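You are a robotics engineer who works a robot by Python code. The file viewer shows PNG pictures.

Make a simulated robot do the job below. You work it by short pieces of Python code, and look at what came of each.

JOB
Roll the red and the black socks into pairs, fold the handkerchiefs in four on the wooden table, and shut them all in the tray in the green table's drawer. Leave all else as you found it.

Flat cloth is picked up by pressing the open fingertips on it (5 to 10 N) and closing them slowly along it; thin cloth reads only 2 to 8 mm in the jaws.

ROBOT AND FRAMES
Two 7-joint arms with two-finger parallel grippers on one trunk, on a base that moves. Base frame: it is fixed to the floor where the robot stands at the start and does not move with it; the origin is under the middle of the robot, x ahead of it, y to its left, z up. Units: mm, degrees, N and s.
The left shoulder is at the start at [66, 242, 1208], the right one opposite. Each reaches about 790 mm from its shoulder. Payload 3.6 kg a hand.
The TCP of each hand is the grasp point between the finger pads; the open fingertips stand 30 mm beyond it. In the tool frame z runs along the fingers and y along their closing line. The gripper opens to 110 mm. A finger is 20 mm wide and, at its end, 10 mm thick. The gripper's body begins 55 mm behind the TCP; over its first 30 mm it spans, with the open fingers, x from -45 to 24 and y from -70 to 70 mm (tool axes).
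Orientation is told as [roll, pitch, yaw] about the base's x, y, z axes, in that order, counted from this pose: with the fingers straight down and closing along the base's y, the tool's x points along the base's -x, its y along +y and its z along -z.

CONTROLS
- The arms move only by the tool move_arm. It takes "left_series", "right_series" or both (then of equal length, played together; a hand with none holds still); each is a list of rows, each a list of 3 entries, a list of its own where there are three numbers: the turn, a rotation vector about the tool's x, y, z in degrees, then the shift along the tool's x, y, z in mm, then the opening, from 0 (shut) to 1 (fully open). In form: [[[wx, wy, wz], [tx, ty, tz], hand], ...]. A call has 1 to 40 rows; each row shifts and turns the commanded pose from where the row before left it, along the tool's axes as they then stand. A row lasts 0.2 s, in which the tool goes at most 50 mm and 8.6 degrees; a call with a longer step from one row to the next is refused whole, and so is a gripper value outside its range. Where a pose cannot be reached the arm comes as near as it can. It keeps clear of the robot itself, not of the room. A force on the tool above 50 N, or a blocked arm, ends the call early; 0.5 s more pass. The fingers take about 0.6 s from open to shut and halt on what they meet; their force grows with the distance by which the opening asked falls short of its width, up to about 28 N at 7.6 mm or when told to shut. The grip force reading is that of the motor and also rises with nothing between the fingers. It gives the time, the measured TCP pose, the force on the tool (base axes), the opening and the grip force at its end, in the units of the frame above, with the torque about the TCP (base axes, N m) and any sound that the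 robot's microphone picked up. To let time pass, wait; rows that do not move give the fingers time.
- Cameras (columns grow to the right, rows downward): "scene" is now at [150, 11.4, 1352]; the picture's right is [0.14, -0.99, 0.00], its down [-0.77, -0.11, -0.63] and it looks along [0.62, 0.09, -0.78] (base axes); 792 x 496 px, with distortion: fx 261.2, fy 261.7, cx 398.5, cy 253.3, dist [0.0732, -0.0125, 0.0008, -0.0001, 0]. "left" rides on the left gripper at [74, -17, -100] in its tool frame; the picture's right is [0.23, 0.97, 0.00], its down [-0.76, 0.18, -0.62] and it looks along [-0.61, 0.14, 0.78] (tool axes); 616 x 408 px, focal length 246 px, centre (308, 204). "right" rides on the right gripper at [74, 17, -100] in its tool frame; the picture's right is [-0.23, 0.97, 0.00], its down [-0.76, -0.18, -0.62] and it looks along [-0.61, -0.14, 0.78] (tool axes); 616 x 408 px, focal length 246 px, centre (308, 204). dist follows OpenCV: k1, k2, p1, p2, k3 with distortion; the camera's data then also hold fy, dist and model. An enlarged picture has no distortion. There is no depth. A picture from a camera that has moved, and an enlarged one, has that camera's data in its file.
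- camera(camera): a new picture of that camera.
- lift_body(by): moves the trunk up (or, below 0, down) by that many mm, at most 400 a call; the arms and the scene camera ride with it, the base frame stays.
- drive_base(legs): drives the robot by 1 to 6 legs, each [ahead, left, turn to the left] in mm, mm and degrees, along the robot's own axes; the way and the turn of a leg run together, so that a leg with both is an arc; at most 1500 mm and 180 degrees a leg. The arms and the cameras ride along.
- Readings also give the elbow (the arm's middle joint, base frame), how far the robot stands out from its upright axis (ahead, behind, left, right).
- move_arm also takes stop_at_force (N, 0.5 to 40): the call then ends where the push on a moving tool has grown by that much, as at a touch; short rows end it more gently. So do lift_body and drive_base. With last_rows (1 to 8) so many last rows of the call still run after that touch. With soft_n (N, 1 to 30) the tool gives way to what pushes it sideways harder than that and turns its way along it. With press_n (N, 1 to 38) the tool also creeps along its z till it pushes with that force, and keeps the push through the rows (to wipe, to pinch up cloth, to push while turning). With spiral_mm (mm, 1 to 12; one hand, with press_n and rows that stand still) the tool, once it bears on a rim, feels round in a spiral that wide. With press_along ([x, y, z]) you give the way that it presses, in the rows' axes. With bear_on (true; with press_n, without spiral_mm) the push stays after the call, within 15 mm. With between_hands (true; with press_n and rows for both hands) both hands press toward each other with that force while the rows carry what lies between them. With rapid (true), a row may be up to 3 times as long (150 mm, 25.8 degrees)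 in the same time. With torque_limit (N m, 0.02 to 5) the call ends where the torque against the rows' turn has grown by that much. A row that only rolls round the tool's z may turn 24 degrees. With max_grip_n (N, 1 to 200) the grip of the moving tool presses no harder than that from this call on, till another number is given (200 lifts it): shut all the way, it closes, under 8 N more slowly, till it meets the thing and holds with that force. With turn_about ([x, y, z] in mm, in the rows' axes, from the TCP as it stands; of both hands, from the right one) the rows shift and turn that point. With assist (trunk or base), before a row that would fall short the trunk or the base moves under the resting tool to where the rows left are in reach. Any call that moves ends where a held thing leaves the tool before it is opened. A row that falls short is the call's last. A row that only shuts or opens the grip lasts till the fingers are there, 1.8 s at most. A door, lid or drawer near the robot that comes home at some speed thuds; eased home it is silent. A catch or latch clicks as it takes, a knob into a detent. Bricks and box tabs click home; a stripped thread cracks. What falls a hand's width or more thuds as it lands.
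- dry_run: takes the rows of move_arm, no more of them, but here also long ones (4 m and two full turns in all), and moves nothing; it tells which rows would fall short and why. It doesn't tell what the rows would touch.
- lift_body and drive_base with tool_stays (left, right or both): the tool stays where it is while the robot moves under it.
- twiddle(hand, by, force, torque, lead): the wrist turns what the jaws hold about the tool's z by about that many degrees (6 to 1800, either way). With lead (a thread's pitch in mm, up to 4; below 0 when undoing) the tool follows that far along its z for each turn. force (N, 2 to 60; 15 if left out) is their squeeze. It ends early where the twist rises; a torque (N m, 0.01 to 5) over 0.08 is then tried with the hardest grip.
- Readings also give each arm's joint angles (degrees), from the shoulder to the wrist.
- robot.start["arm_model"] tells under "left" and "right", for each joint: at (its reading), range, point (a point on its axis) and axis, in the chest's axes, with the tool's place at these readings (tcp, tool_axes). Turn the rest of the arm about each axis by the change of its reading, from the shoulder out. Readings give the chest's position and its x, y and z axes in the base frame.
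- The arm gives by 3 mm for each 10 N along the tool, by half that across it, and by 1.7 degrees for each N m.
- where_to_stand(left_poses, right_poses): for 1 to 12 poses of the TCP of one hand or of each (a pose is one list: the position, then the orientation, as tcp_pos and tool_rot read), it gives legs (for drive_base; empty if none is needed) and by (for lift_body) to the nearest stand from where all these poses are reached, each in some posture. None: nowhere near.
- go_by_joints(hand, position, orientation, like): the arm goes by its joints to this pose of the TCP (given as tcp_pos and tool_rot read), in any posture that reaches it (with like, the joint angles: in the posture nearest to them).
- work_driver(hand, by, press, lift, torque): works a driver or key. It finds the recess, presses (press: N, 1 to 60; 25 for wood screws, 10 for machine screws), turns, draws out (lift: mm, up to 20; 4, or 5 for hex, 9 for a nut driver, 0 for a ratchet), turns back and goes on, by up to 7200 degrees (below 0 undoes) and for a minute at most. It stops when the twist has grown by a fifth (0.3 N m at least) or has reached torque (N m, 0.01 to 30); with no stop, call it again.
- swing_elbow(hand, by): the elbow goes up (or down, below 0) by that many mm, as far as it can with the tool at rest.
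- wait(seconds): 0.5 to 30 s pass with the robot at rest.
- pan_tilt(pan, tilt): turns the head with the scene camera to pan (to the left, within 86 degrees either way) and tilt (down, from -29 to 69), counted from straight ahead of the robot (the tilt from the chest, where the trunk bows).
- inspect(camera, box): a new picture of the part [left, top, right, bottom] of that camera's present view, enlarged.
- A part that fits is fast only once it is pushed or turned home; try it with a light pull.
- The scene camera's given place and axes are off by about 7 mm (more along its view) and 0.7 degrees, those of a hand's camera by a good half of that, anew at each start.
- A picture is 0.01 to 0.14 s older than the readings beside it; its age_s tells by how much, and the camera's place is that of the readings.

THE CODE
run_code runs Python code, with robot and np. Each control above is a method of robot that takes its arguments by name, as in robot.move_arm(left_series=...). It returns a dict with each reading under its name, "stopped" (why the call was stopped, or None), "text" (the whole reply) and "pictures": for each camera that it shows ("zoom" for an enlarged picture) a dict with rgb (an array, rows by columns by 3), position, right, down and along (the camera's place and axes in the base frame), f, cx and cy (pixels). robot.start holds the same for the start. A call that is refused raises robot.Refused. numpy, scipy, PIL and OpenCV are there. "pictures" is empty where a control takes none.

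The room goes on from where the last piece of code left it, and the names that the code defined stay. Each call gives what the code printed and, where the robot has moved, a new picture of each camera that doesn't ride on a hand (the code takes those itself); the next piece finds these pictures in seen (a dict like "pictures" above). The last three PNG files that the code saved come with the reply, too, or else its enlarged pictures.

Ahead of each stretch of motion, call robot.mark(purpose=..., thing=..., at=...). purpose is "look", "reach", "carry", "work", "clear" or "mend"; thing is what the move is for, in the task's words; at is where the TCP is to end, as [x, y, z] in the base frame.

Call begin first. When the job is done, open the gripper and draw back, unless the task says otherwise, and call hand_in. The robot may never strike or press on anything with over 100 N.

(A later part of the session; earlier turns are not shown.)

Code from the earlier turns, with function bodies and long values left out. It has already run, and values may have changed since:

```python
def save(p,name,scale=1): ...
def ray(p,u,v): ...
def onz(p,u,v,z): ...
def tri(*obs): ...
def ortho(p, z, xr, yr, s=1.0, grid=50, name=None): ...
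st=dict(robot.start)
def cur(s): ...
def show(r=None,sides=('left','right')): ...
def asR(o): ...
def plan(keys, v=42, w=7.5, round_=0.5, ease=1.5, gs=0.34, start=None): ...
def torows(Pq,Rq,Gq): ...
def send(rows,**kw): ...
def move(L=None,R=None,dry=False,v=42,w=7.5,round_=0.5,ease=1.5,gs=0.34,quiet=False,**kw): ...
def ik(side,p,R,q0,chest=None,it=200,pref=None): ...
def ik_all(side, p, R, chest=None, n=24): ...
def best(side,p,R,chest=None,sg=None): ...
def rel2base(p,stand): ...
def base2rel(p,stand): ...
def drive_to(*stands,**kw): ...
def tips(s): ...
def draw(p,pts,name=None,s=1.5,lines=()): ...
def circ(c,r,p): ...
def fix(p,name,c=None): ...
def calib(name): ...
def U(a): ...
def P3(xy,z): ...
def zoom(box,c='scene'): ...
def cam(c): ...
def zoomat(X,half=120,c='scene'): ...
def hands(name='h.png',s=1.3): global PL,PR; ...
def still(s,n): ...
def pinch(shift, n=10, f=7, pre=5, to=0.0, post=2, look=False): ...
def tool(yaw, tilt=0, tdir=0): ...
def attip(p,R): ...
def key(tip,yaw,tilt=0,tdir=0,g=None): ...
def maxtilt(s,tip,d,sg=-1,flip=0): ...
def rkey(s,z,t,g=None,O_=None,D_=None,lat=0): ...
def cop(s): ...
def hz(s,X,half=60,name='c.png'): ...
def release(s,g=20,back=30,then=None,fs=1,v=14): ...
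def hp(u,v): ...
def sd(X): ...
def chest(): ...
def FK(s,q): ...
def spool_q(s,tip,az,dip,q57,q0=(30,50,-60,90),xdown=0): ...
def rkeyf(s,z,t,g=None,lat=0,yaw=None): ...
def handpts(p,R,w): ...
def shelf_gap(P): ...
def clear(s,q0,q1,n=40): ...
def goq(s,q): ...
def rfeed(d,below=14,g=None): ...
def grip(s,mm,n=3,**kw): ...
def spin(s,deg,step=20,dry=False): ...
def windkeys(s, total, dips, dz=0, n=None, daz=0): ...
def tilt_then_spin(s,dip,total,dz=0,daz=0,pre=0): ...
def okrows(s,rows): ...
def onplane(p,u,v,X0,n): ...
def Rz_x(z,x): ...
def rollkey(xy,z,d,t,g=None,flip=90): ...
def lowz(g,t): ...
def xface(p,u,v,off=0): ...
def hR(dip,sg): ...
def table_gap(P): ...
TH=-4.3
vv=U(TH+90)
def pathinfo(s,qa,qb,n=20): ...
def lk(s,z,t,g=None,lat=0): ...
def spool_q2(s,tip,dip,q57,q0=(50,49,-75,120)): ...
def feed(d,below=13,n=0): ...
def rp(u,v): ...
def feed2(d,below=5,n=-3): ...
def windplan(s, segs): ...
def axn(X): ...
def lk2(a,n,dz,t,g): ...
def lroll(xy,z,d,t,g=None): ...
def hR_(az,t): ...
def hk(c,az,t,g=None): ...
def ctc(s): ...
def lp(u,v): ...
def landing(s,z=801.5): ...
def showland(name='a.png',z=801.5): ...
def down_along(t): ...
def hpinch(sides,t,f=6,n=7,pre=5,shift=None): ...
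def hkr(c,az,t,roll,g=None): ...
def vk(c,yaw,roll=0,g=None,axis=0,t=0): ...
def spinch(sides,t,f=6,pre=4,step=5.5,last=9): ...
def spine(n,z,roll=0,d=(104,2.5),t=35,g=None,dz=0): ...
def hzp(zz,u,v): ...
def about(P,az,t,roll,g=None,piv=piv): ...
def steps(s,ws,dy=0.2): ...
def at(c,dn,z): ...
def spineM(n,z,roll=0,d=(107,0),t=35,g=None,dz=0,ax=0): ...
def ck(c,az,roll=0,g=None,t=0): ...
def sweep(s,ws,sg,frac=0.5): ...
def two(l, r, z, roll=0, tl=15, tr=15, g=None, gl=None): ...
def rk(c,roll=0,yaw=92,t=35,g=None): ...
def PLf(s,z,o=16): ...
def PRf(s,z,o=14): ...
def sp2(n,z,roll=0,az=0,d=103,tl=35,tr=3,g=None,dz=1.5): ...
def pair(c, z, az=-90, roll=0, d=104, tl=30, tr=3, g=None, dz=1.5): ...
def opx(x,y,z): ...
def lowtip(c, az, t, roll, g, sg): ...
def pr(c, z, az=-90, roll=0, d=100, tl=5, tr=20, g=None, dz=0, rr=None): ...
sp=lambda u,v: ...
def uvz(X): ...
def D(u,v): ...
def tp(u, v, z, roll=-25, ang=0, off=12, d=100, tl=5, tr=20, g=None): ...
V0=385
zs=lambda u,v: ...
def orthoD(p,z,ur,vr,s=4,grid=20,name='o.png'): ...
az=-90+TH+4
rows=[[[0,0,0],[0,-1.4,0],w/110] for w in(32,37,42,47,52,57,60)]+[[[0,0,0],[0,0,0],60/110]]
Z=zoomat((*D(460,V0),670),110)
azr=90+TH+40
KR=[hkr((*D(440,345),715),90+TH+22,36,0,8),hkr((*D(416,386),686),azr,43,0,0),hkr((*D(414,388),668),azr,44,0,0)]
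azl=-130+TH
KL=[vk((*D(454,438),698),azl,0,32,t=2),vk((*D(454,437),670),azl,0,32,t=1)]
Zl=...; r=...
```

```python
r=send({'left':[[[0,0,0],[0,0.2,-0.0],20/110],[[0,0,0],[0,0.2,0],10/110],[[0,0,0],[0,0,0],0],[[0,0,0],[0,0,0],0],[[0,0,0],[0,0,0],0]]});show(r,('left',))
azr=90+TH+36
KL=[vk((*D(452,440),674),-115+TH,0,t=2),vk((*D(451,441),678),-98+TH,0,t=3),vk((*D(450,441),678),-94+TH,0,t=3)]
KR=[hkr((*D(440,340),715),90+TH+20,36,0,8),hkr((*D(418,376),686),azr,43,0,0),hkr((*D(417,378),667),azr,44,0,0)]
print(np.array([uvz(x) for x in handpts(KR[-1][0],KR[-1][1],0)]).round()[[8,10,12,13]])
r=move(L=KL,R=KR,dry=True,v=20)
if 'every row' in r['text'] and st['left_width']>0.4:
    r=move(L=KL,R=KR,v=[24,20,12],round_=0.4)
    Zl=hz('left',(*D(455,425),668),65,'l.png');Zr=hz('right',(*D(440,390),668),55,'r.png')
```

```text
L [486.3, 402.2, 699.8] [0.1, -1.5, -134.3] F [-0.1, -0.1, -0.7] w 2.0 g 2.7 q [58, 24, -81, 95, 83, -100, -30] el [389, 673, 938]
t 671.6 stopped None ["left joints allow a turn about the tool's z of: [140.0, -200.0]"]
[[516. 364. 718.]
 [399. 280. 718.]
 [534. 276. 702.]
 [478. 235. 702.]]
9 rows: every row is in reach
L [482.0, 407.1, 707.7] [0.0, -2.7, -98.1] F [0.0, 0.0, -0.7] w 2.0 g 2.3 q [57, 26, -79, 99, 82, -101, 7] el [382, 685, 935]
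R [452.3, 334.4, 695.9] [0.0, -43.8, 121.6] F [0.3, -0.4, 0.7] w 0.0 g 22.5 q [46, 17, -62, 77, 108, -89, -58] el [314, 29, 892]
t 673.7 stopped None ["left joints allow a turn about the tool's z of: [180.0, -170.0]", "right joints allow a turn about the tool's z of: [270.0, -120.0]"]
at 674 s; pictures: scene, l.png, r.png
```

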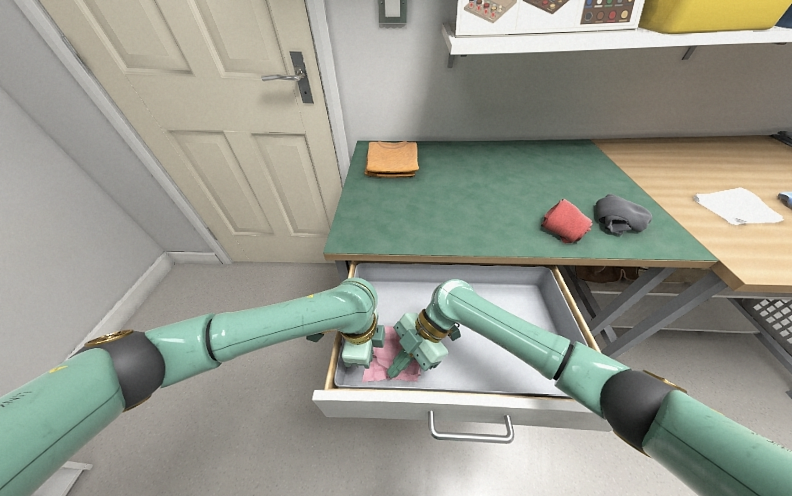

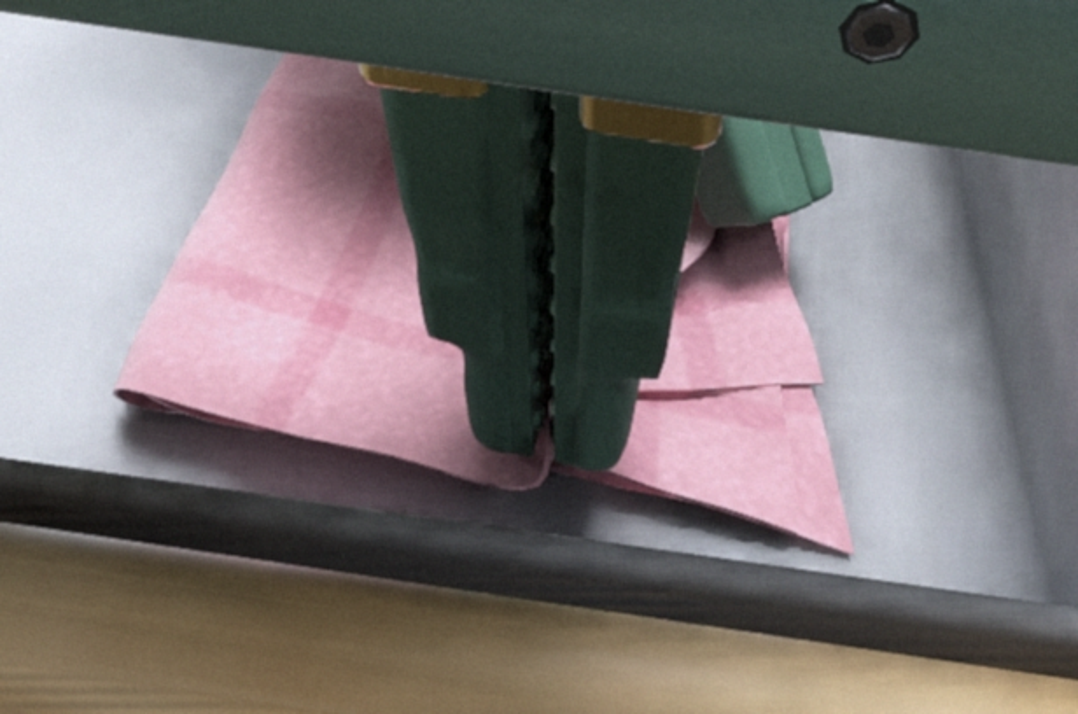

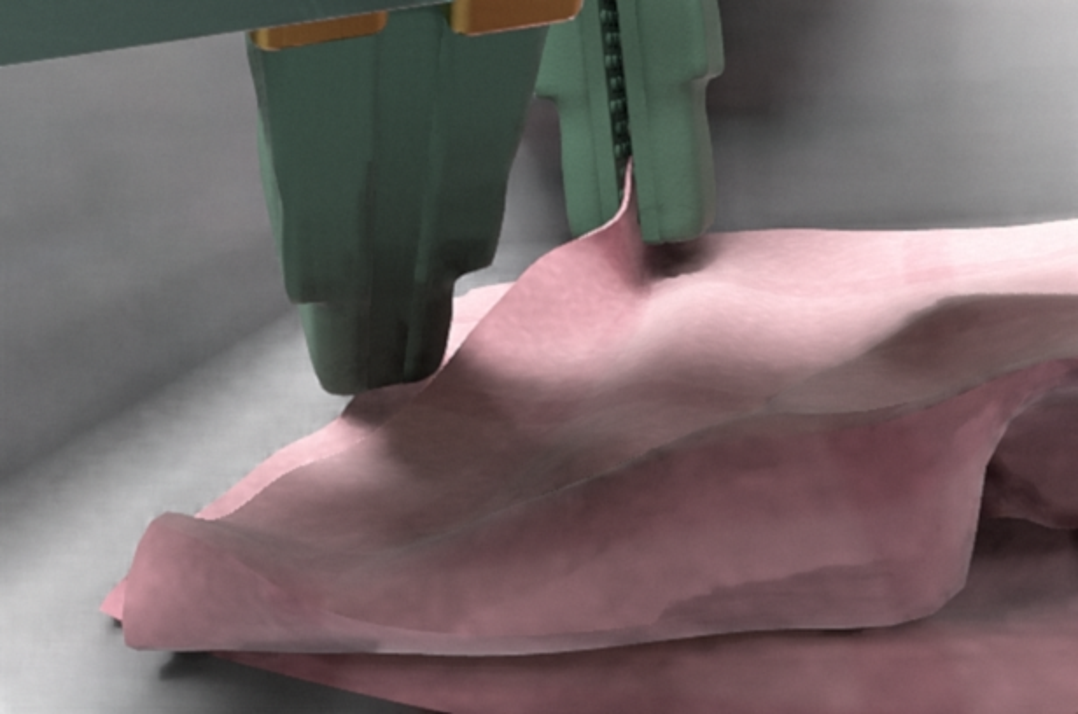

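```python
robot.mark(purpose='mend',thing='pink handkerchief',at=[*D(432,436),707])
r=move(R=[hkr((*D(415,379),664.5),azr,44,0,0)],v=6,quiet=True)
r=send({'right':still('right',3)},press_n=4,press_along=down_along(44),bear_on=True);show(r,('right',))
KL=[vk((*D(440,439),677),-94+TH,-5,axis=-90+TH,t=3),vk((*D(427,436),675),-96+TH,-10,axis=-90+TH,t=3)]
print(np.array([uvz(x) for x in handpts(KL[-1][0],KL[-1][1],0)]).round()[[4,8]])
r=move(L=KL,v=7);show(r)
Zl=hz('left',(*D(455,425),668),65,'l.png');Zr=hz('right',(*D(450,400),668),65,'r.png')
```

```text
R [449.2, 335.3, 690.3] [0.1, -44.3, 121.4] F [1.2, -0.6, 2.4] w 0.0 g 21.5 q [45, 16, -62, 76, 108, -88, -59] el [311, 30, 889]
t 675.3 stopped None ["right joints allow a turn about the tool's z of: [270.0, -110.0]"]
[[368. 403. 774.]
 [374. 472. 769.]]
L [463.8, 404.5, 704.7] [-10.0, -4.2, -99.7] F [-0.2, -0.1, -0.6] w 2.0 g 2.5 q [58, 24, -79, 94, 94, -104, 3] el [386, 676, 936]
t 676.9 stopped None ["left joints allow a turn about the tool's z of: [170.0, -170.0]"]
L [463.8, 404.5, 704.7] [-10.0, -4.2, -99.7] F [-0.2, -0.1, -0.6] w 2.0 g 2.5 q [58, 24, -79, 94, 94, -104, 3] el [386, 676, 936]
R [449.7, 335.3, 690.1] [0.2, -44.4, 121.4] F [0.2, -0.5, 4.6] w 0.0 g 21.7 q [45, 16, -62, 76, 108, -88, -59] el [311, 31, 889]
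t 676.9 stopped None ["left joints allow a turn about the tool's z of: [170.0, -170.0]"]
at 677 s; pictures: scene, l.png, r.png
```

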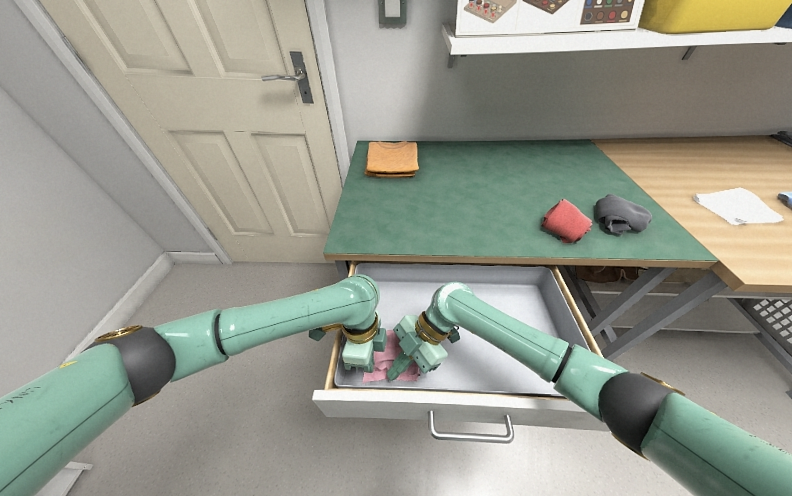

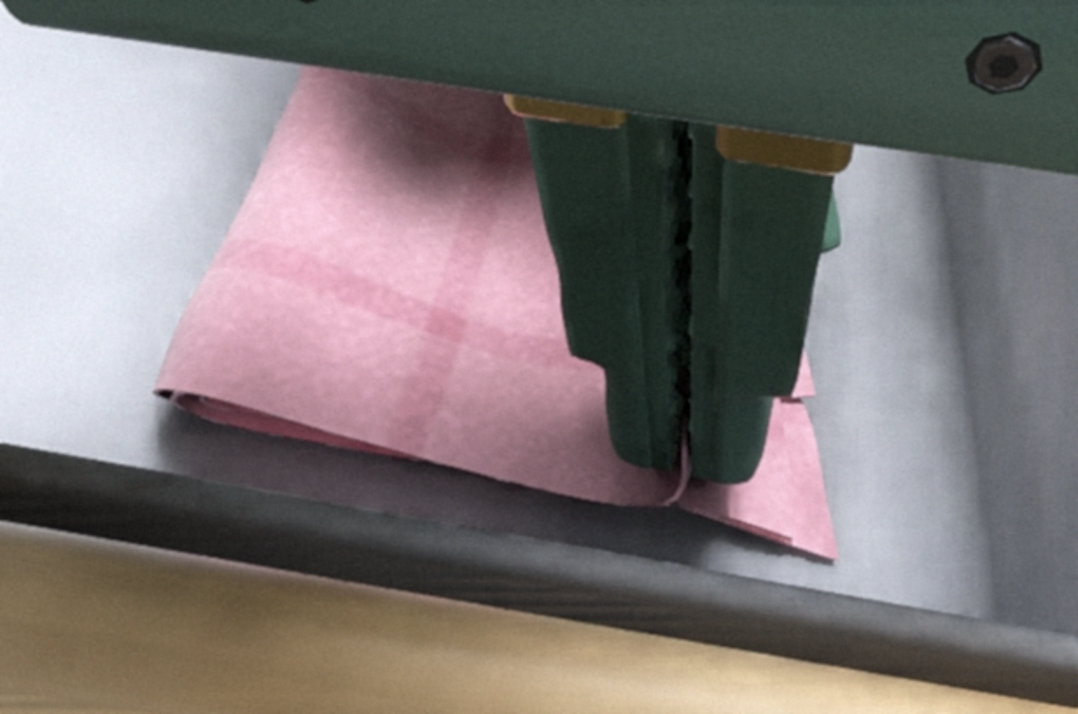

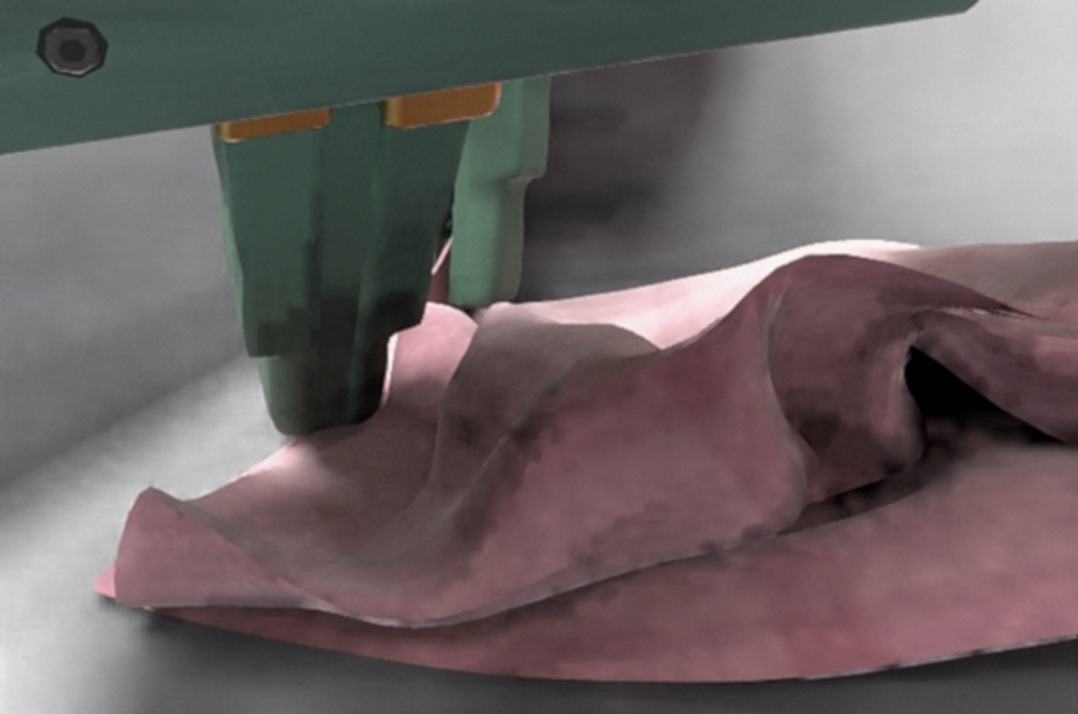

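```python
KR=[hkr((*D(415,376),690),azr,44,0,0),hkr((*D(440,335),722),azr-12,36,0,0),hkr((*D(470,300),735),90+TH,26,0,0)]
ax=-90+TH
KL=[vk((*D(421,436),677),-96+TH,-14,16,axis=ax,t=3),vk((*D(412,437),674),-98+TH,-20,16,axis=ax,t=2),vk((*D(406,438),672),-98+TH,-20,16,axis=ax,t=1)]
print(np.array([uvz(x) for x in handpts(KL[-1][0],KL[-1][1],16)]).round()[[0,1,4,8]])
robot.mark(purpose='mend',thing='pink handkerchief',at=KL[-1][0].tolist())
r=move(L=KL,R=KR,v=[16,24,24],gs=0.1,round_=0.3)
r=send({'left':still('left',3)},press_n=3,press_along=[0,float(np.sin(np.radians(20))),float(np.cos(np.radians(20)))]);show(r,('left',))
KL=[vk((*D(407,438),690),-98+TH,-18,16,axis=ax,t=1),vk((*D(450,436),716),-94+TH,-8,4,axis=ax,t=2),vk((*D(505,432),706),-90+TH,0,0,axis=ax,t=2)]
r=move(L=KL,v=[14,24,24],round_=0.4)
Zl=hz('left',(*D(470,425),668),75,'l.png');Zr=hz('right',(*D(465,390),668),75,'r.png')
Z=zoomat((*D(460,V0),670),110);orthoD(Z,666,(370,560),(290,480))
```

```text
[[386. 431. 679.]
 [423. 425. 666.]
 [363. 405. 779.]
 [371. 473. 775.]]
L [448.5, 405.7, 700.4] [-19.8, -3.6, -101.4] F [-0.1, 0.0, -0.7] w 15.8 g 0.0 q [59, 21, -81, 88, 105, -109, 1] el [394, 661, 938]
R [489.9, 260.0, 765.6] [0.0, -26.1, 85.6] F [0.4, 0.0, 0.0] w 0.0 g 21.8 q [50, 33, -63, 106, 87, -85, -5] el [308, -54, 931]
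t 679.3 stopped None ["left joints allow a turn about the tool's z of: [180.0, -200.0]", "right joints allow a turn about the tool's z of: [170.0, -160.0]"]
L [448.4, 405.7, 698.1] [-19.8, -3.7, -101.4] F [-0.6, 0.7, 3.5] w 15.5 g 0.0 q [59, 21, -81, 88, 104, -109, 1] el [393, 660, 937]
t 680.2 stopped None ["left joints allow a turn about the tool's z of: [180.0, -180.0]"]
L [535.6, 393.7, 735.0] [0.0, -1.8, -94.3] F [-0.2, -0.2, -0.4] w 0.0 g 21.9 q [64, 21, -78, 89, 88, -103, 6] el [410, 658, 958]
t 682.2 stopped None ["left joints allow a turn about the tool's z of: [170.0, -160.0]"]
at 682 s; pictures: scene, l.png, r.png, o.png
```

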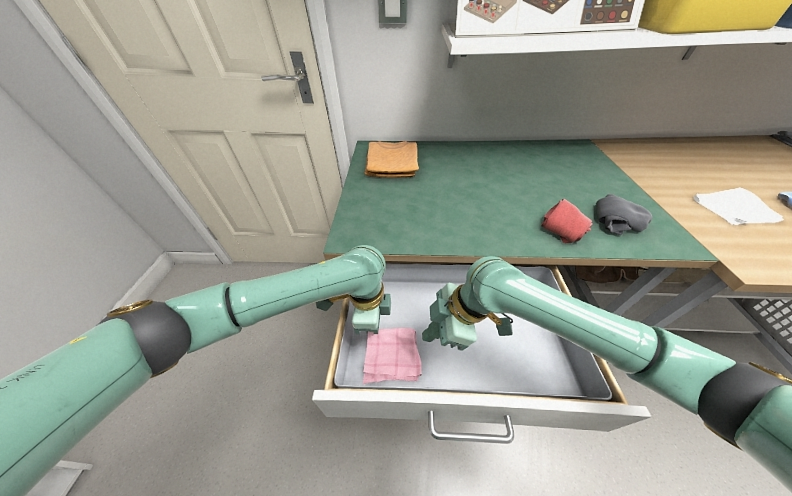

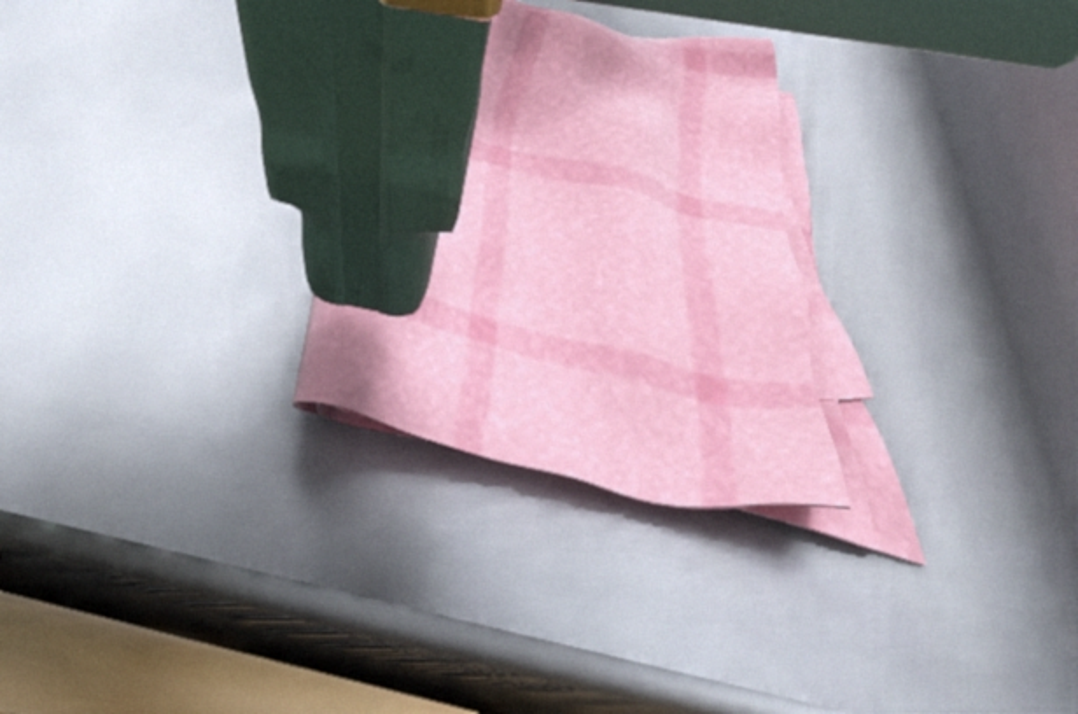

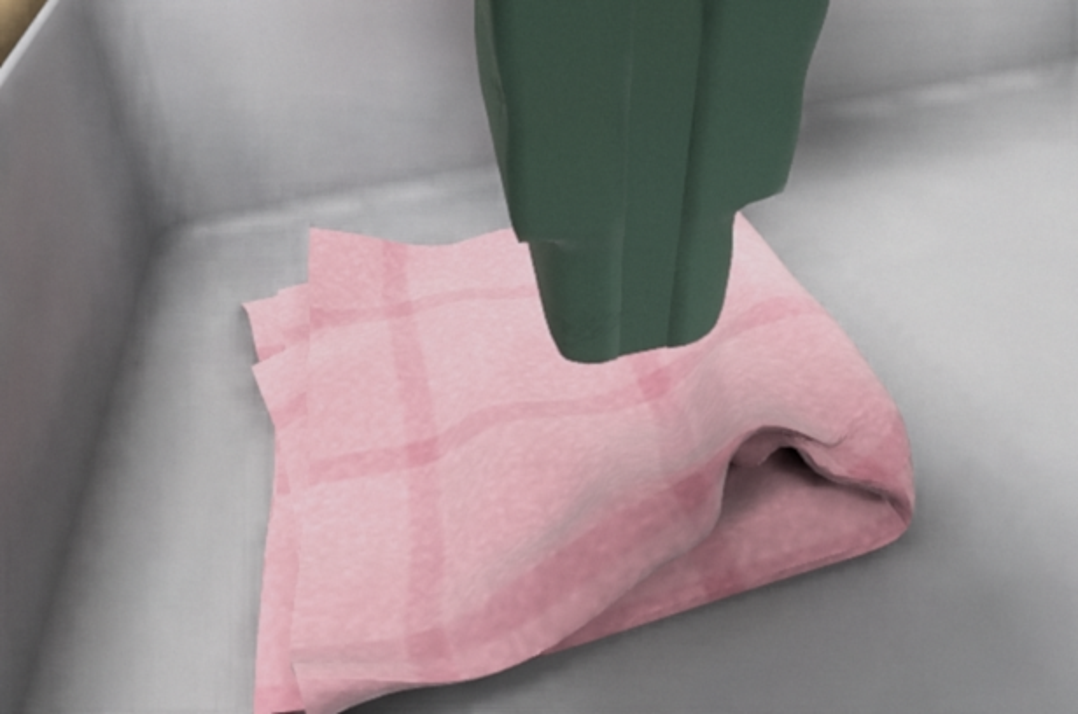

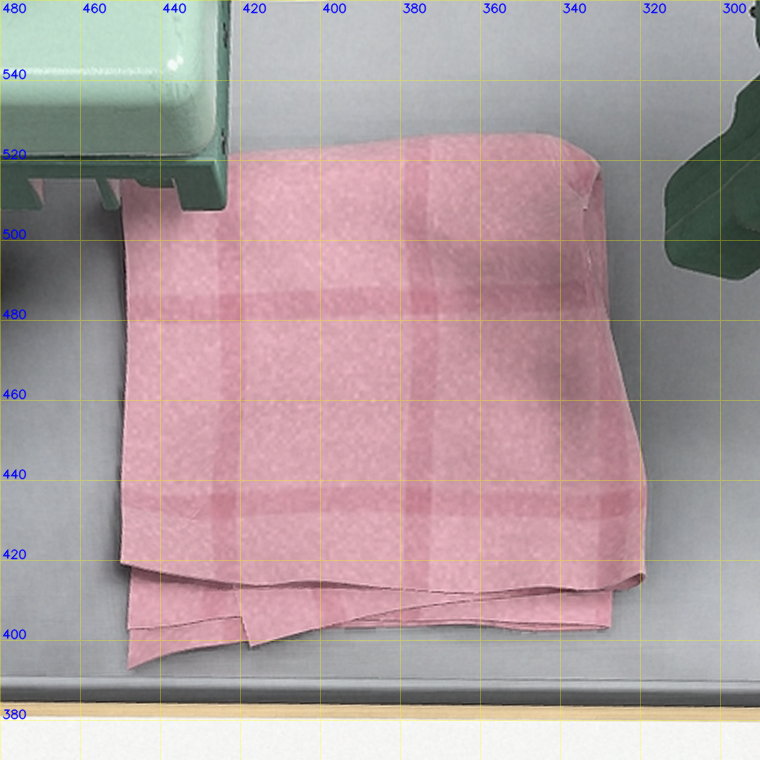

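```python
def onv(pp,u,v,V):
    o,w=ray(pp,u,v);t=(V-o@vv)/(w@vv);return uvz(o+t*w)
print(onv(*hzp(Zr,765,430),333),onv(*hzp(Zr,765,430),338),onv(*hzp(Zr,905,520),330),onv(*hzp(Zr,295,662),322))
print(uvz(tri(hzp(Zl,850,507),hzp(Zr,310,228))[0]))
```

```text
[495.6 333.  687.7] [497.2 338.  683. ] [519. 330. 664.] [417.3 322.  673.4]
[416.9 446.7 677.1]
at 682 s; pictures: none, as the robot has not moved
```

```python
KR=[vk((*D(496,335),708),90+TH,0,0,t=14),vk((*D(494,343),690),90+TH,0,0,t=8),vk((*D(488,343),668),90+TH,0,0,t=6)]
KL=[vk((*D(500,436),740),-90+TH,0,0,t=6),vk((*D(490,440),775),-85+TH,0,6,t=10),vk((*D(480,440),800),-80+TH,0,12,t=14)]
robot.mark(purpose='work',thing='pink handkerchief',at=KR[-1][0].tolist())
r=move(L=KL,R=KR,v=[28,24,20],round_=0.4,quiet=True)
r=send({'right':still('right',3)},press_n=3,press_along=down_along(6));show(r,('right',))
def rel(X,stand):
    # a point given for the robot at 'stand', as it lies now
    x,y,h=st['robot x, y, heading'];a=np.radians(h-stand[2]);d=np.array(X[:2],float)-stand[:2]
    return np.array([x+np.cos(a)*d[0]-np.sin(a)*d[1],y+np.sin(a)*d[0]+np.cos(a)*d[1],X[2]])
SB=np.array([290,-725,0.]);h0=st['robot x, y, heading'][2]
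KR=[vk((*D(488,340),720),90+TH,0,10,t=8),vk((*D(500,320),840),115,0,24,t=8),vk(rel((815,-745,905),SB),180+h0,0,32,t=6)]
KL=[vk((*D(470,440),830),-72,0,18,t=18),vk((*D(440,420),880),-48,0,26,t=26),hkr(rel((680,-715,900),SB),h0,35,-10,32)]
r=move(L=KL,R=KR,dry=True)
if 'every row' in r['text']:
    robot.mark(purpose='clear',thing='pink handkerchief',at=KR[-1][0].tolist())
    r=move(L=KL,R=KR)
    Z=zoomat((*D(460,V0),670),110);save(Z,'z.png',1.2)
```

```text
R [512.5, 302.0, 696.5] [-0.1, -5.8, 85.8] F [0.6, -0.2, 0.6] w 0.0 g 21.6 q [56, 14, -75, 84, 79, -97, 5] el [355, 42, 924]
t 684.8 stopped None ["right joints allow a turn about the tool's z of: [170.0, -180.0]"]
16 rows: every row is in reach
L [439.9, 342.4, 929.2] [-11.9, -34.7, 3.2] F [0.1, -0.3, -0.4] w 32.2 g 0.0 q [81, 17, -87, 137, 89, -138, 163] el [454, 633, 1032]
R [584.6, 298.8, 935.2] [0.0, -6.0, 176.6] F [0.5, -0.3, 0.4] w 31.0 g 0.2 q [84, 7, -66, 76, 127, -140, -63] el [434, 73, 1056]
t 688.3 stopped None ["left joints allow a turn about the tool's z of: [330.0, -10.0]", "right joints allow a turn about the tool's z of: [280.0, -120.0]"]
at 688 s; pictures: scene, z.png
```

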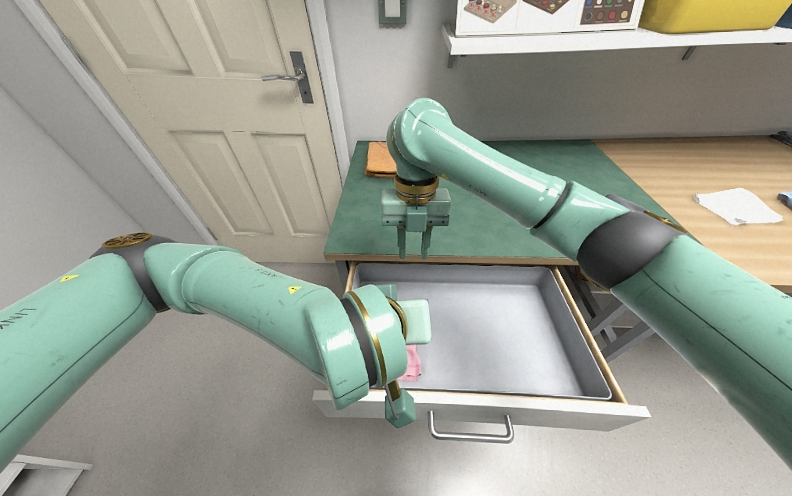

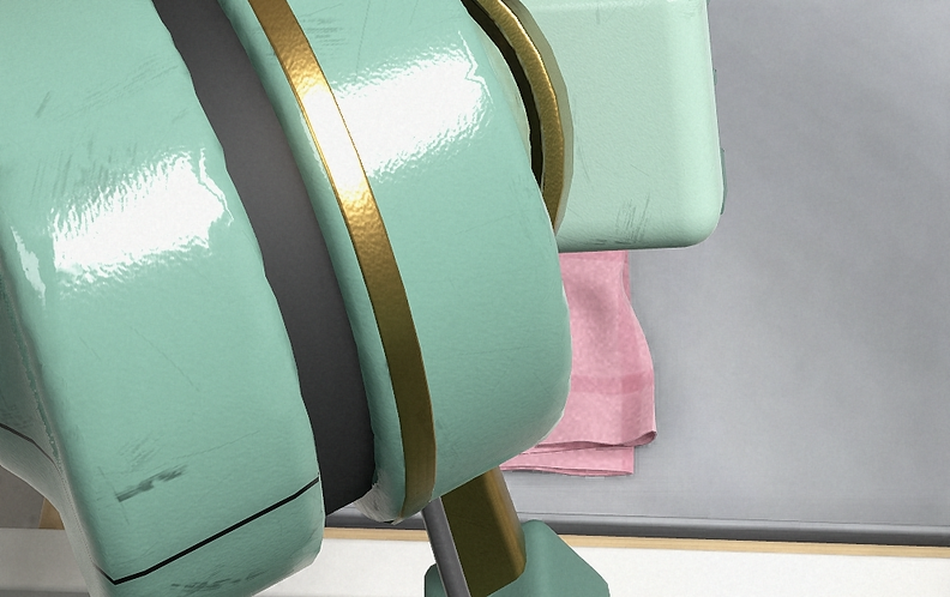

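```python
robot.mark(purpose='reach',thing='blue handkerchief',at=[805,-755,935])
r=drive_to((100,-200,-2),(225,-450,0),(275,-745,0))
p=cam('scene');hands('h.png')
Zl=hz('left',(720,-735,810),45,'l.png');Zr=hz('right',(835,-738,812),50,'r.png')
```

```text
L [658.4, -724.4, 929.3] [-11.9, -34.7, 6.7] F [-0.6, -0.1, -0.1] w 32.2 g 0.1 q [81, 17, -87, 137, 89, -138, 163] el [654, -435, 1032]
R [805.6, -759.0, 934.9] [0.0, -5.9, -179.9] F [0.5, 0.1, 0.3] w 31.0 g 0.0 q [84, 8, -66, 76, 126, -140, -63] el [670, -995, 1056]
t 695.2 stopped None []
[278.7, -740.6, 0.1] [347.5, -738.9, 1140.3]
at 695 s; pictures: scene, h.png, l.png, r.png
```

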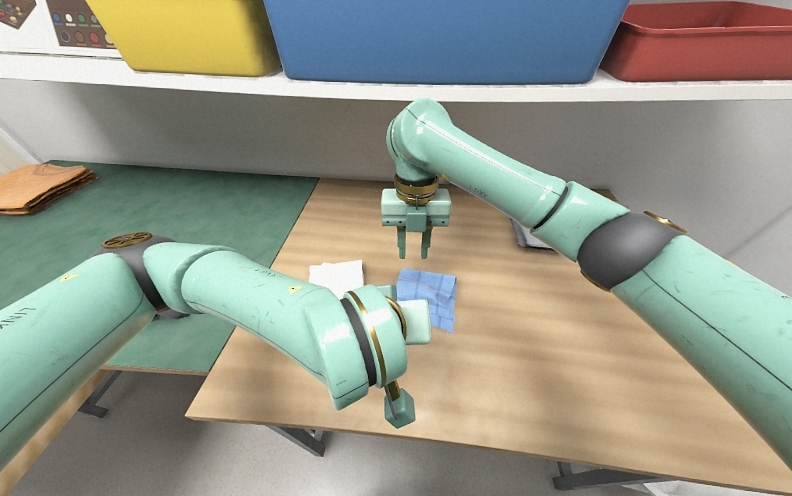

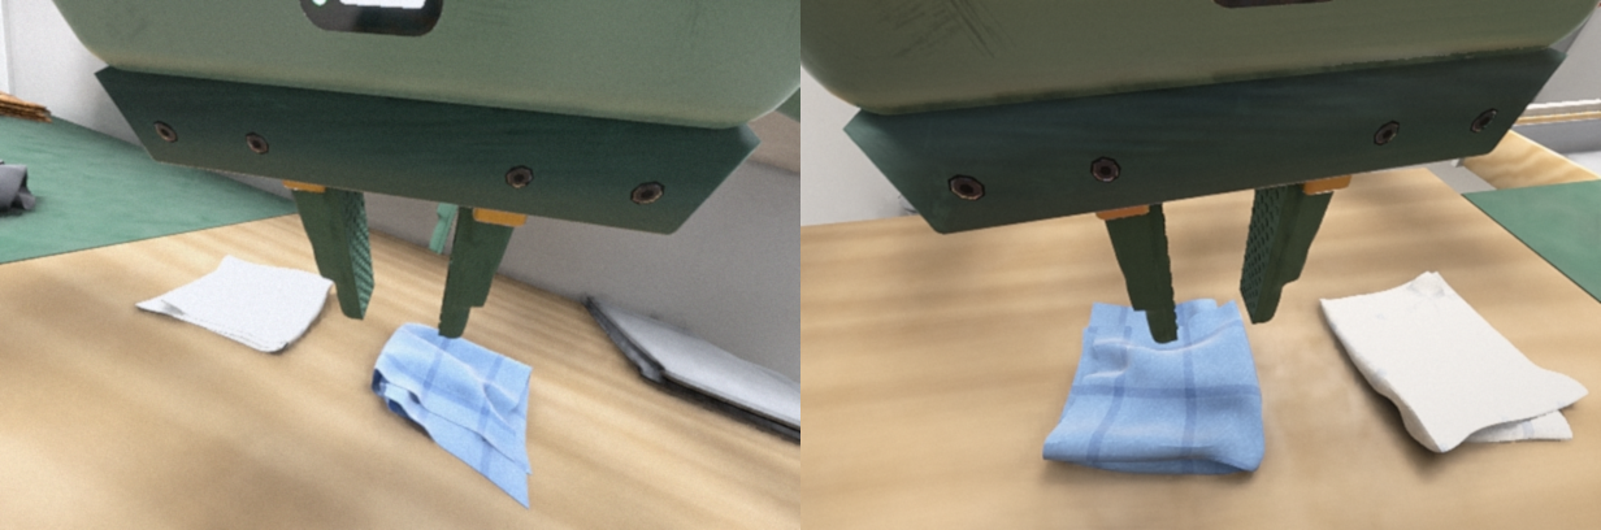

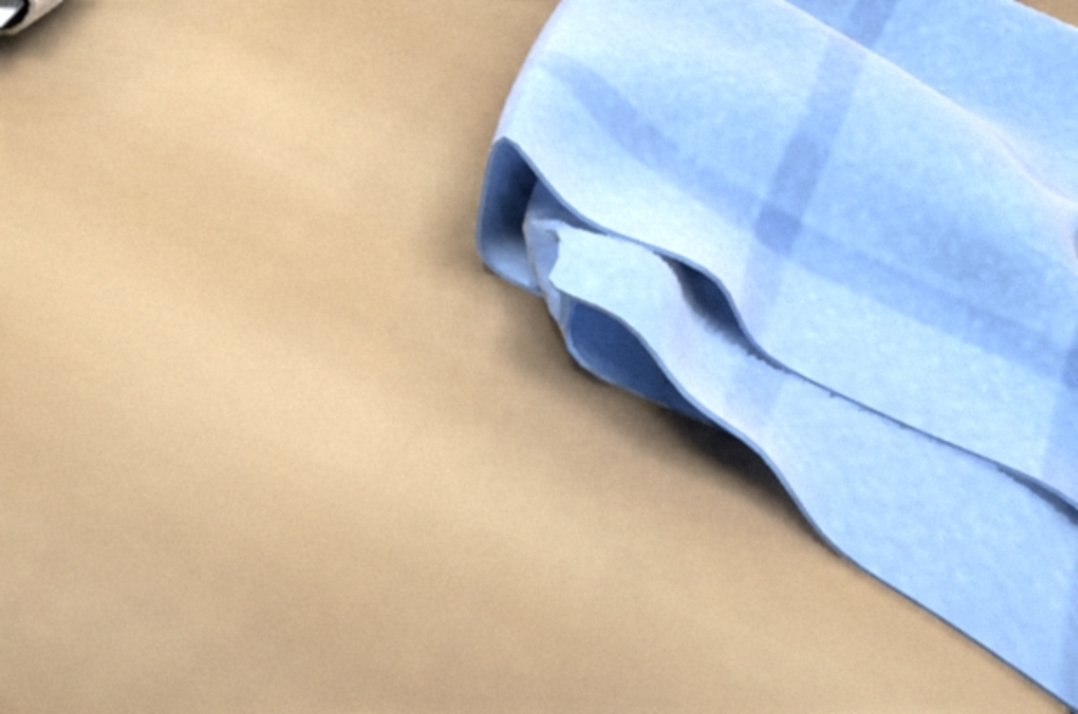

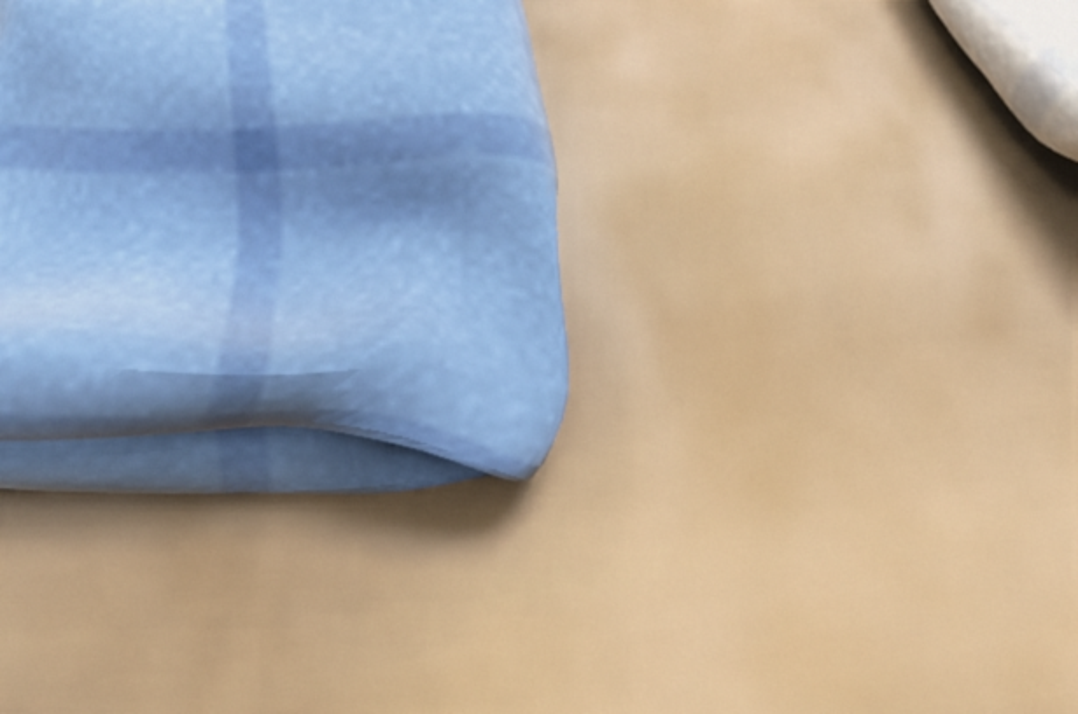

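```python
Z=zoomat((815,-760,812),55);save(Z,'z.png',1.3)
Zr2=hz('right',(725,-735,812),45,'r.png');Zl2=hz('left',(800,-760,812),60,'l.png')
```

```text
at 695 s; pictures: z.png, r.png, l.png
```

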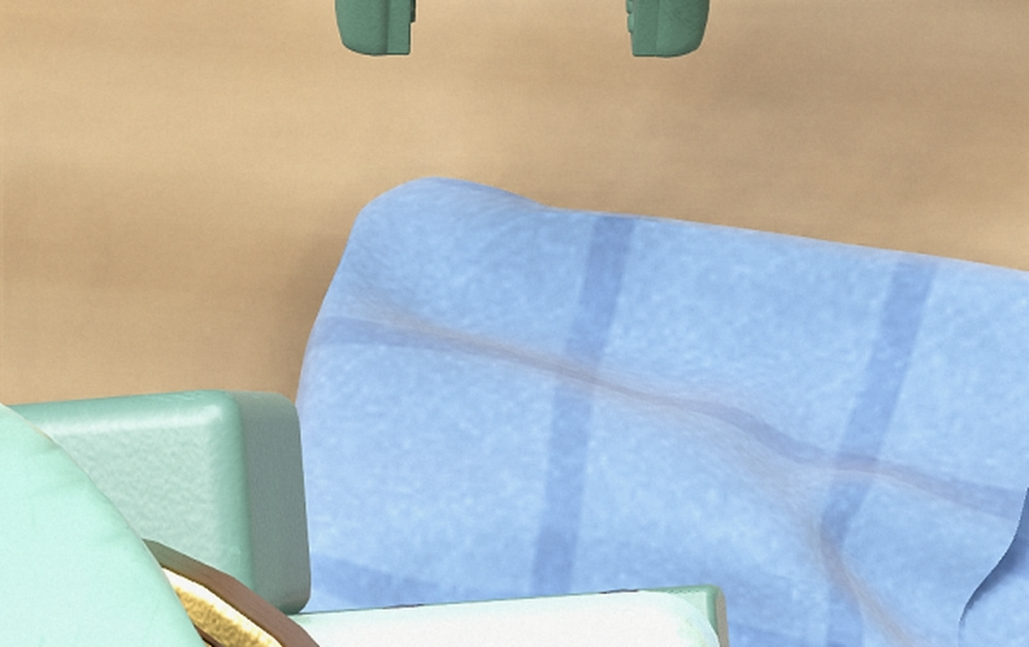

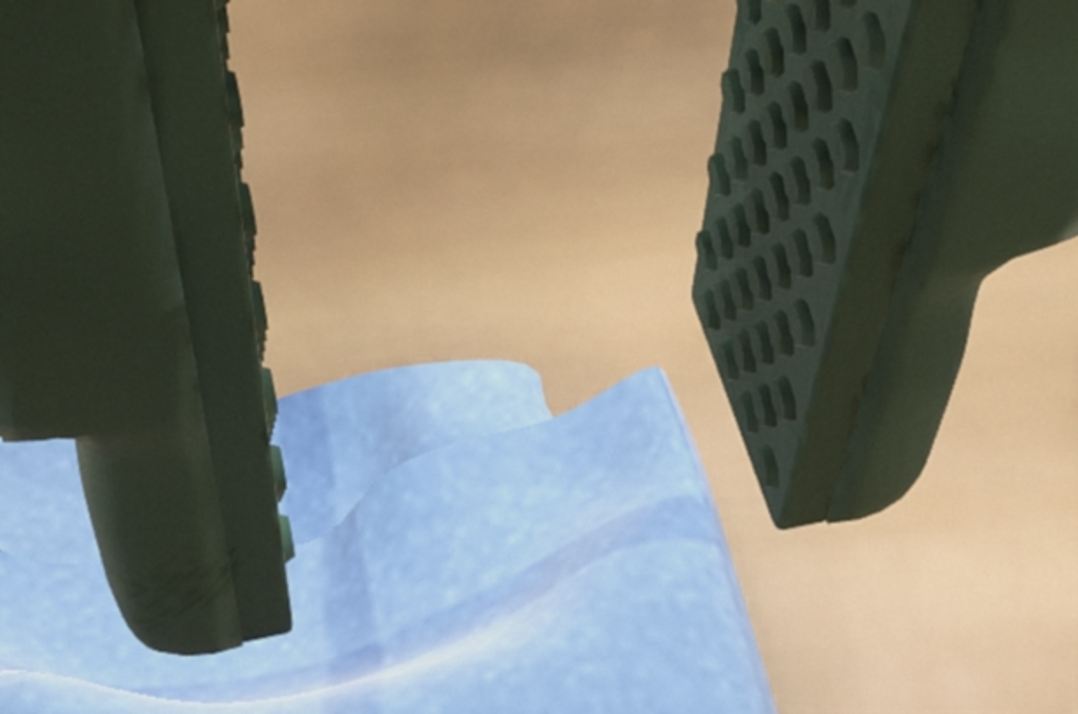

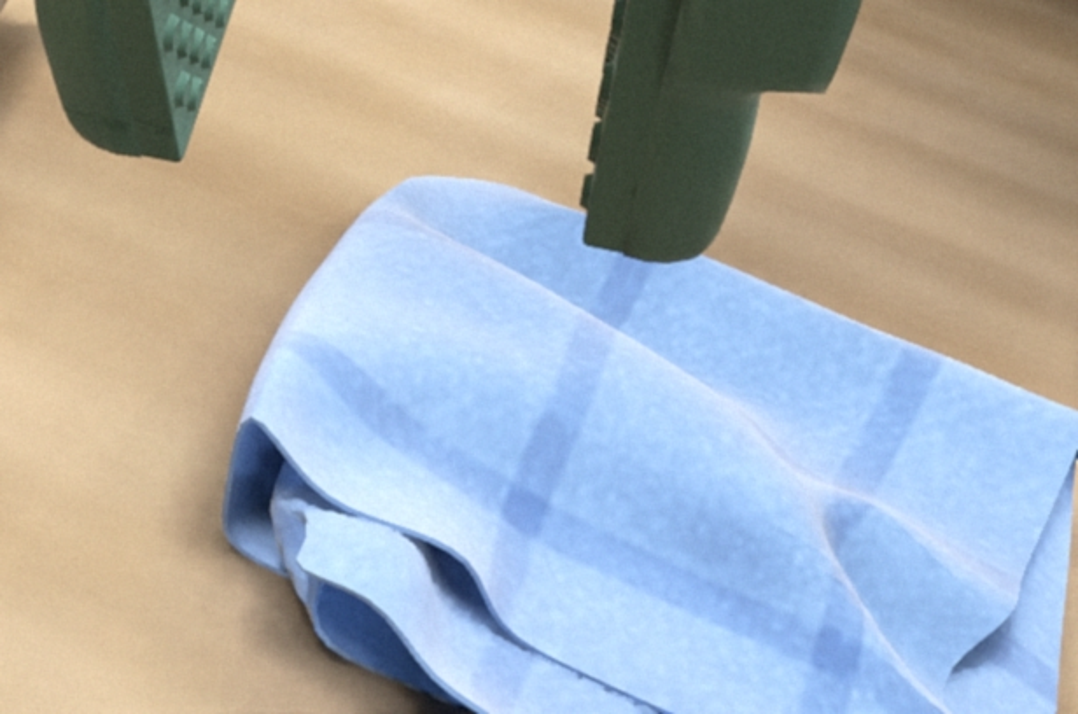

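```python
print('outer apex',tri(hzp(Zl,505,139),hzp(Zr2,661,368)))
print('inner tab',tri(hzp(Zl,553,282),hzp(Zr2,535,367)))
print('F',tri(hzp(Zr,525,476),zs(425,181)),tri(hzp(Zr,525,476),hzp(Zl2,412,179)))
print('stripe x',tri(hzp(Zr,257,155),zs(578,368)))
print('outer low',onz(*hzp(Zl,485,265),803),'inner low',onz(*hzp(Zl,580,368),803))
Zr3=zoomat((780,-790,808),95,'right');ortho(Zr3,812,(680,870),(-890,-690),s=4,grid=20,name='o.png')
Zl3=hz('left',(730,-830,805),50,'l.png')
```

```text
outer apex (array([ 739.3, -722.6,  823.9]), [1.2, 1.2])
inner tab (array([ 728.4, -735. ,  814.1]), [1.2, 1.2])
F (array([ 848. , -744.5,  810.2]), [0.3, 0.3]) (array([ 848.1, -736.9,  808.9]), [7.0, 7.0])
stripe x (array([ 801.2, -770.4,  818.5]), [0.6, 0.6])
outer low [ 740.4 -724.2  803. ] inner low [ 728.6 -740.9  803. ]
at 695 s; pictures: o.png, l.png
```

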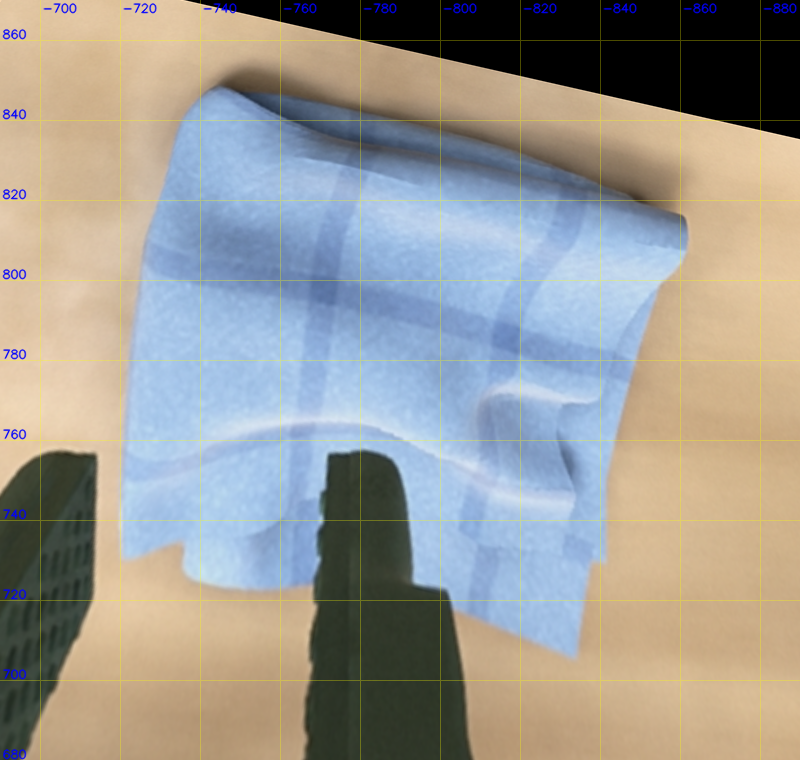

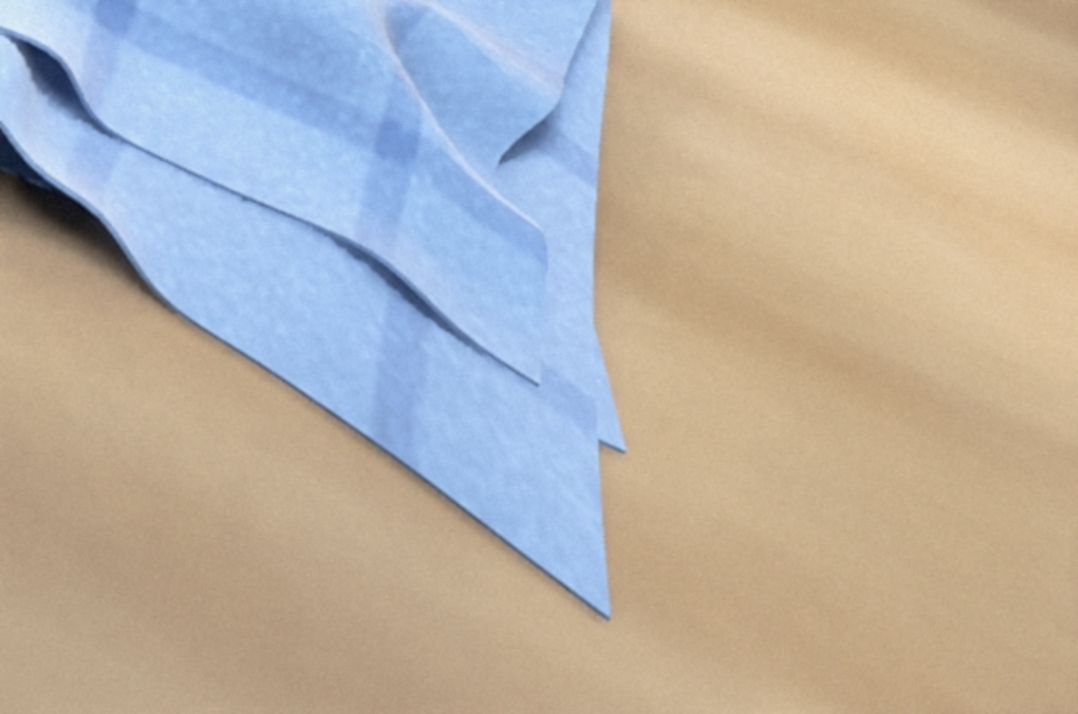

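```python
robot.mark(purpose='reach',thing='blue handkerchief',at=[835,-725,840])
r=drive_to((303,-640,0))
KR=[lowtip((830,-700,850),174,8,22,26,-1),lowtip((832,-722,826),172,8,30,26,-1)]
KL=[vk((700,-680,880),-6,-26,34,axis=-6,t=28),vk((712,-690,862),-8,-40,34,axis=-8,t=22)]
print(KR[-1][1][:,2],KR[-1][1][:,1],handpts(KR[-1][0],KR[-1][1],26)[:4].round())
r=move(L=KL,R=KR,dry=True,v=26)
if 'every row' in r['text']:
    r=move(L=KL,R=KR,v=26)
    hands('h.png');Zr=hz('right',(838,-738,812),35,'r.png')
```

```text
L [683.3, -625.5, 929.2] [-11.8, -34.7, 6.5] F [-0.3, -0.7, -0.2] w 32.2 g 0.1 q [81, 17, -87, 137, 89, -138, 163] el [679, -334, 1032]
R [830.7, -660.2, 934.9] [0.0, -5.9, 180.0] F [0.4, -0.1, 0.3] w 31.0 g 0.1 q [84, 8, -66, 76, 126, -140, -63] el [694, -895, 1056]
t 696.9 stopped None []
[301.4, -638.3, 0.0] [372.6, -639.6, 1140.1]
[-0.2 -0.5 -0.9] [-0.1 -0.9  0.5] [[ 824. -710.  821.]
 [ 818. -753.  846.]
 [ 843. -714.  819.]
 [ 837. -757.  844.]]
7 rows: every row is in reach
L [703.6, -670.2, 883.9] [-42.2, -16.7, 6.6] F [-0.6, -0.3, -0.7] w 32.2 g 0.1 q [58, 29, -72, 127, 62, -77, 110] el [607, -270, 949]
R [836.4, -718.8, 858.7] [30.4, -6.9, 168.0] F [0.7, 0.2, 0.1] w 25.0 g 0.0 q [90, 0, -94, 56, 135, -144, -56] el [698, -852, 1075]
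t 698.8 stopped None ["left joints allow a turn about the tool's z of: [360.0, -90.0]", "right joints allow a turn about the tool's z of: [260.0, -130.0]"]
at 699 s; pictures: scene, h.png, r.png
```

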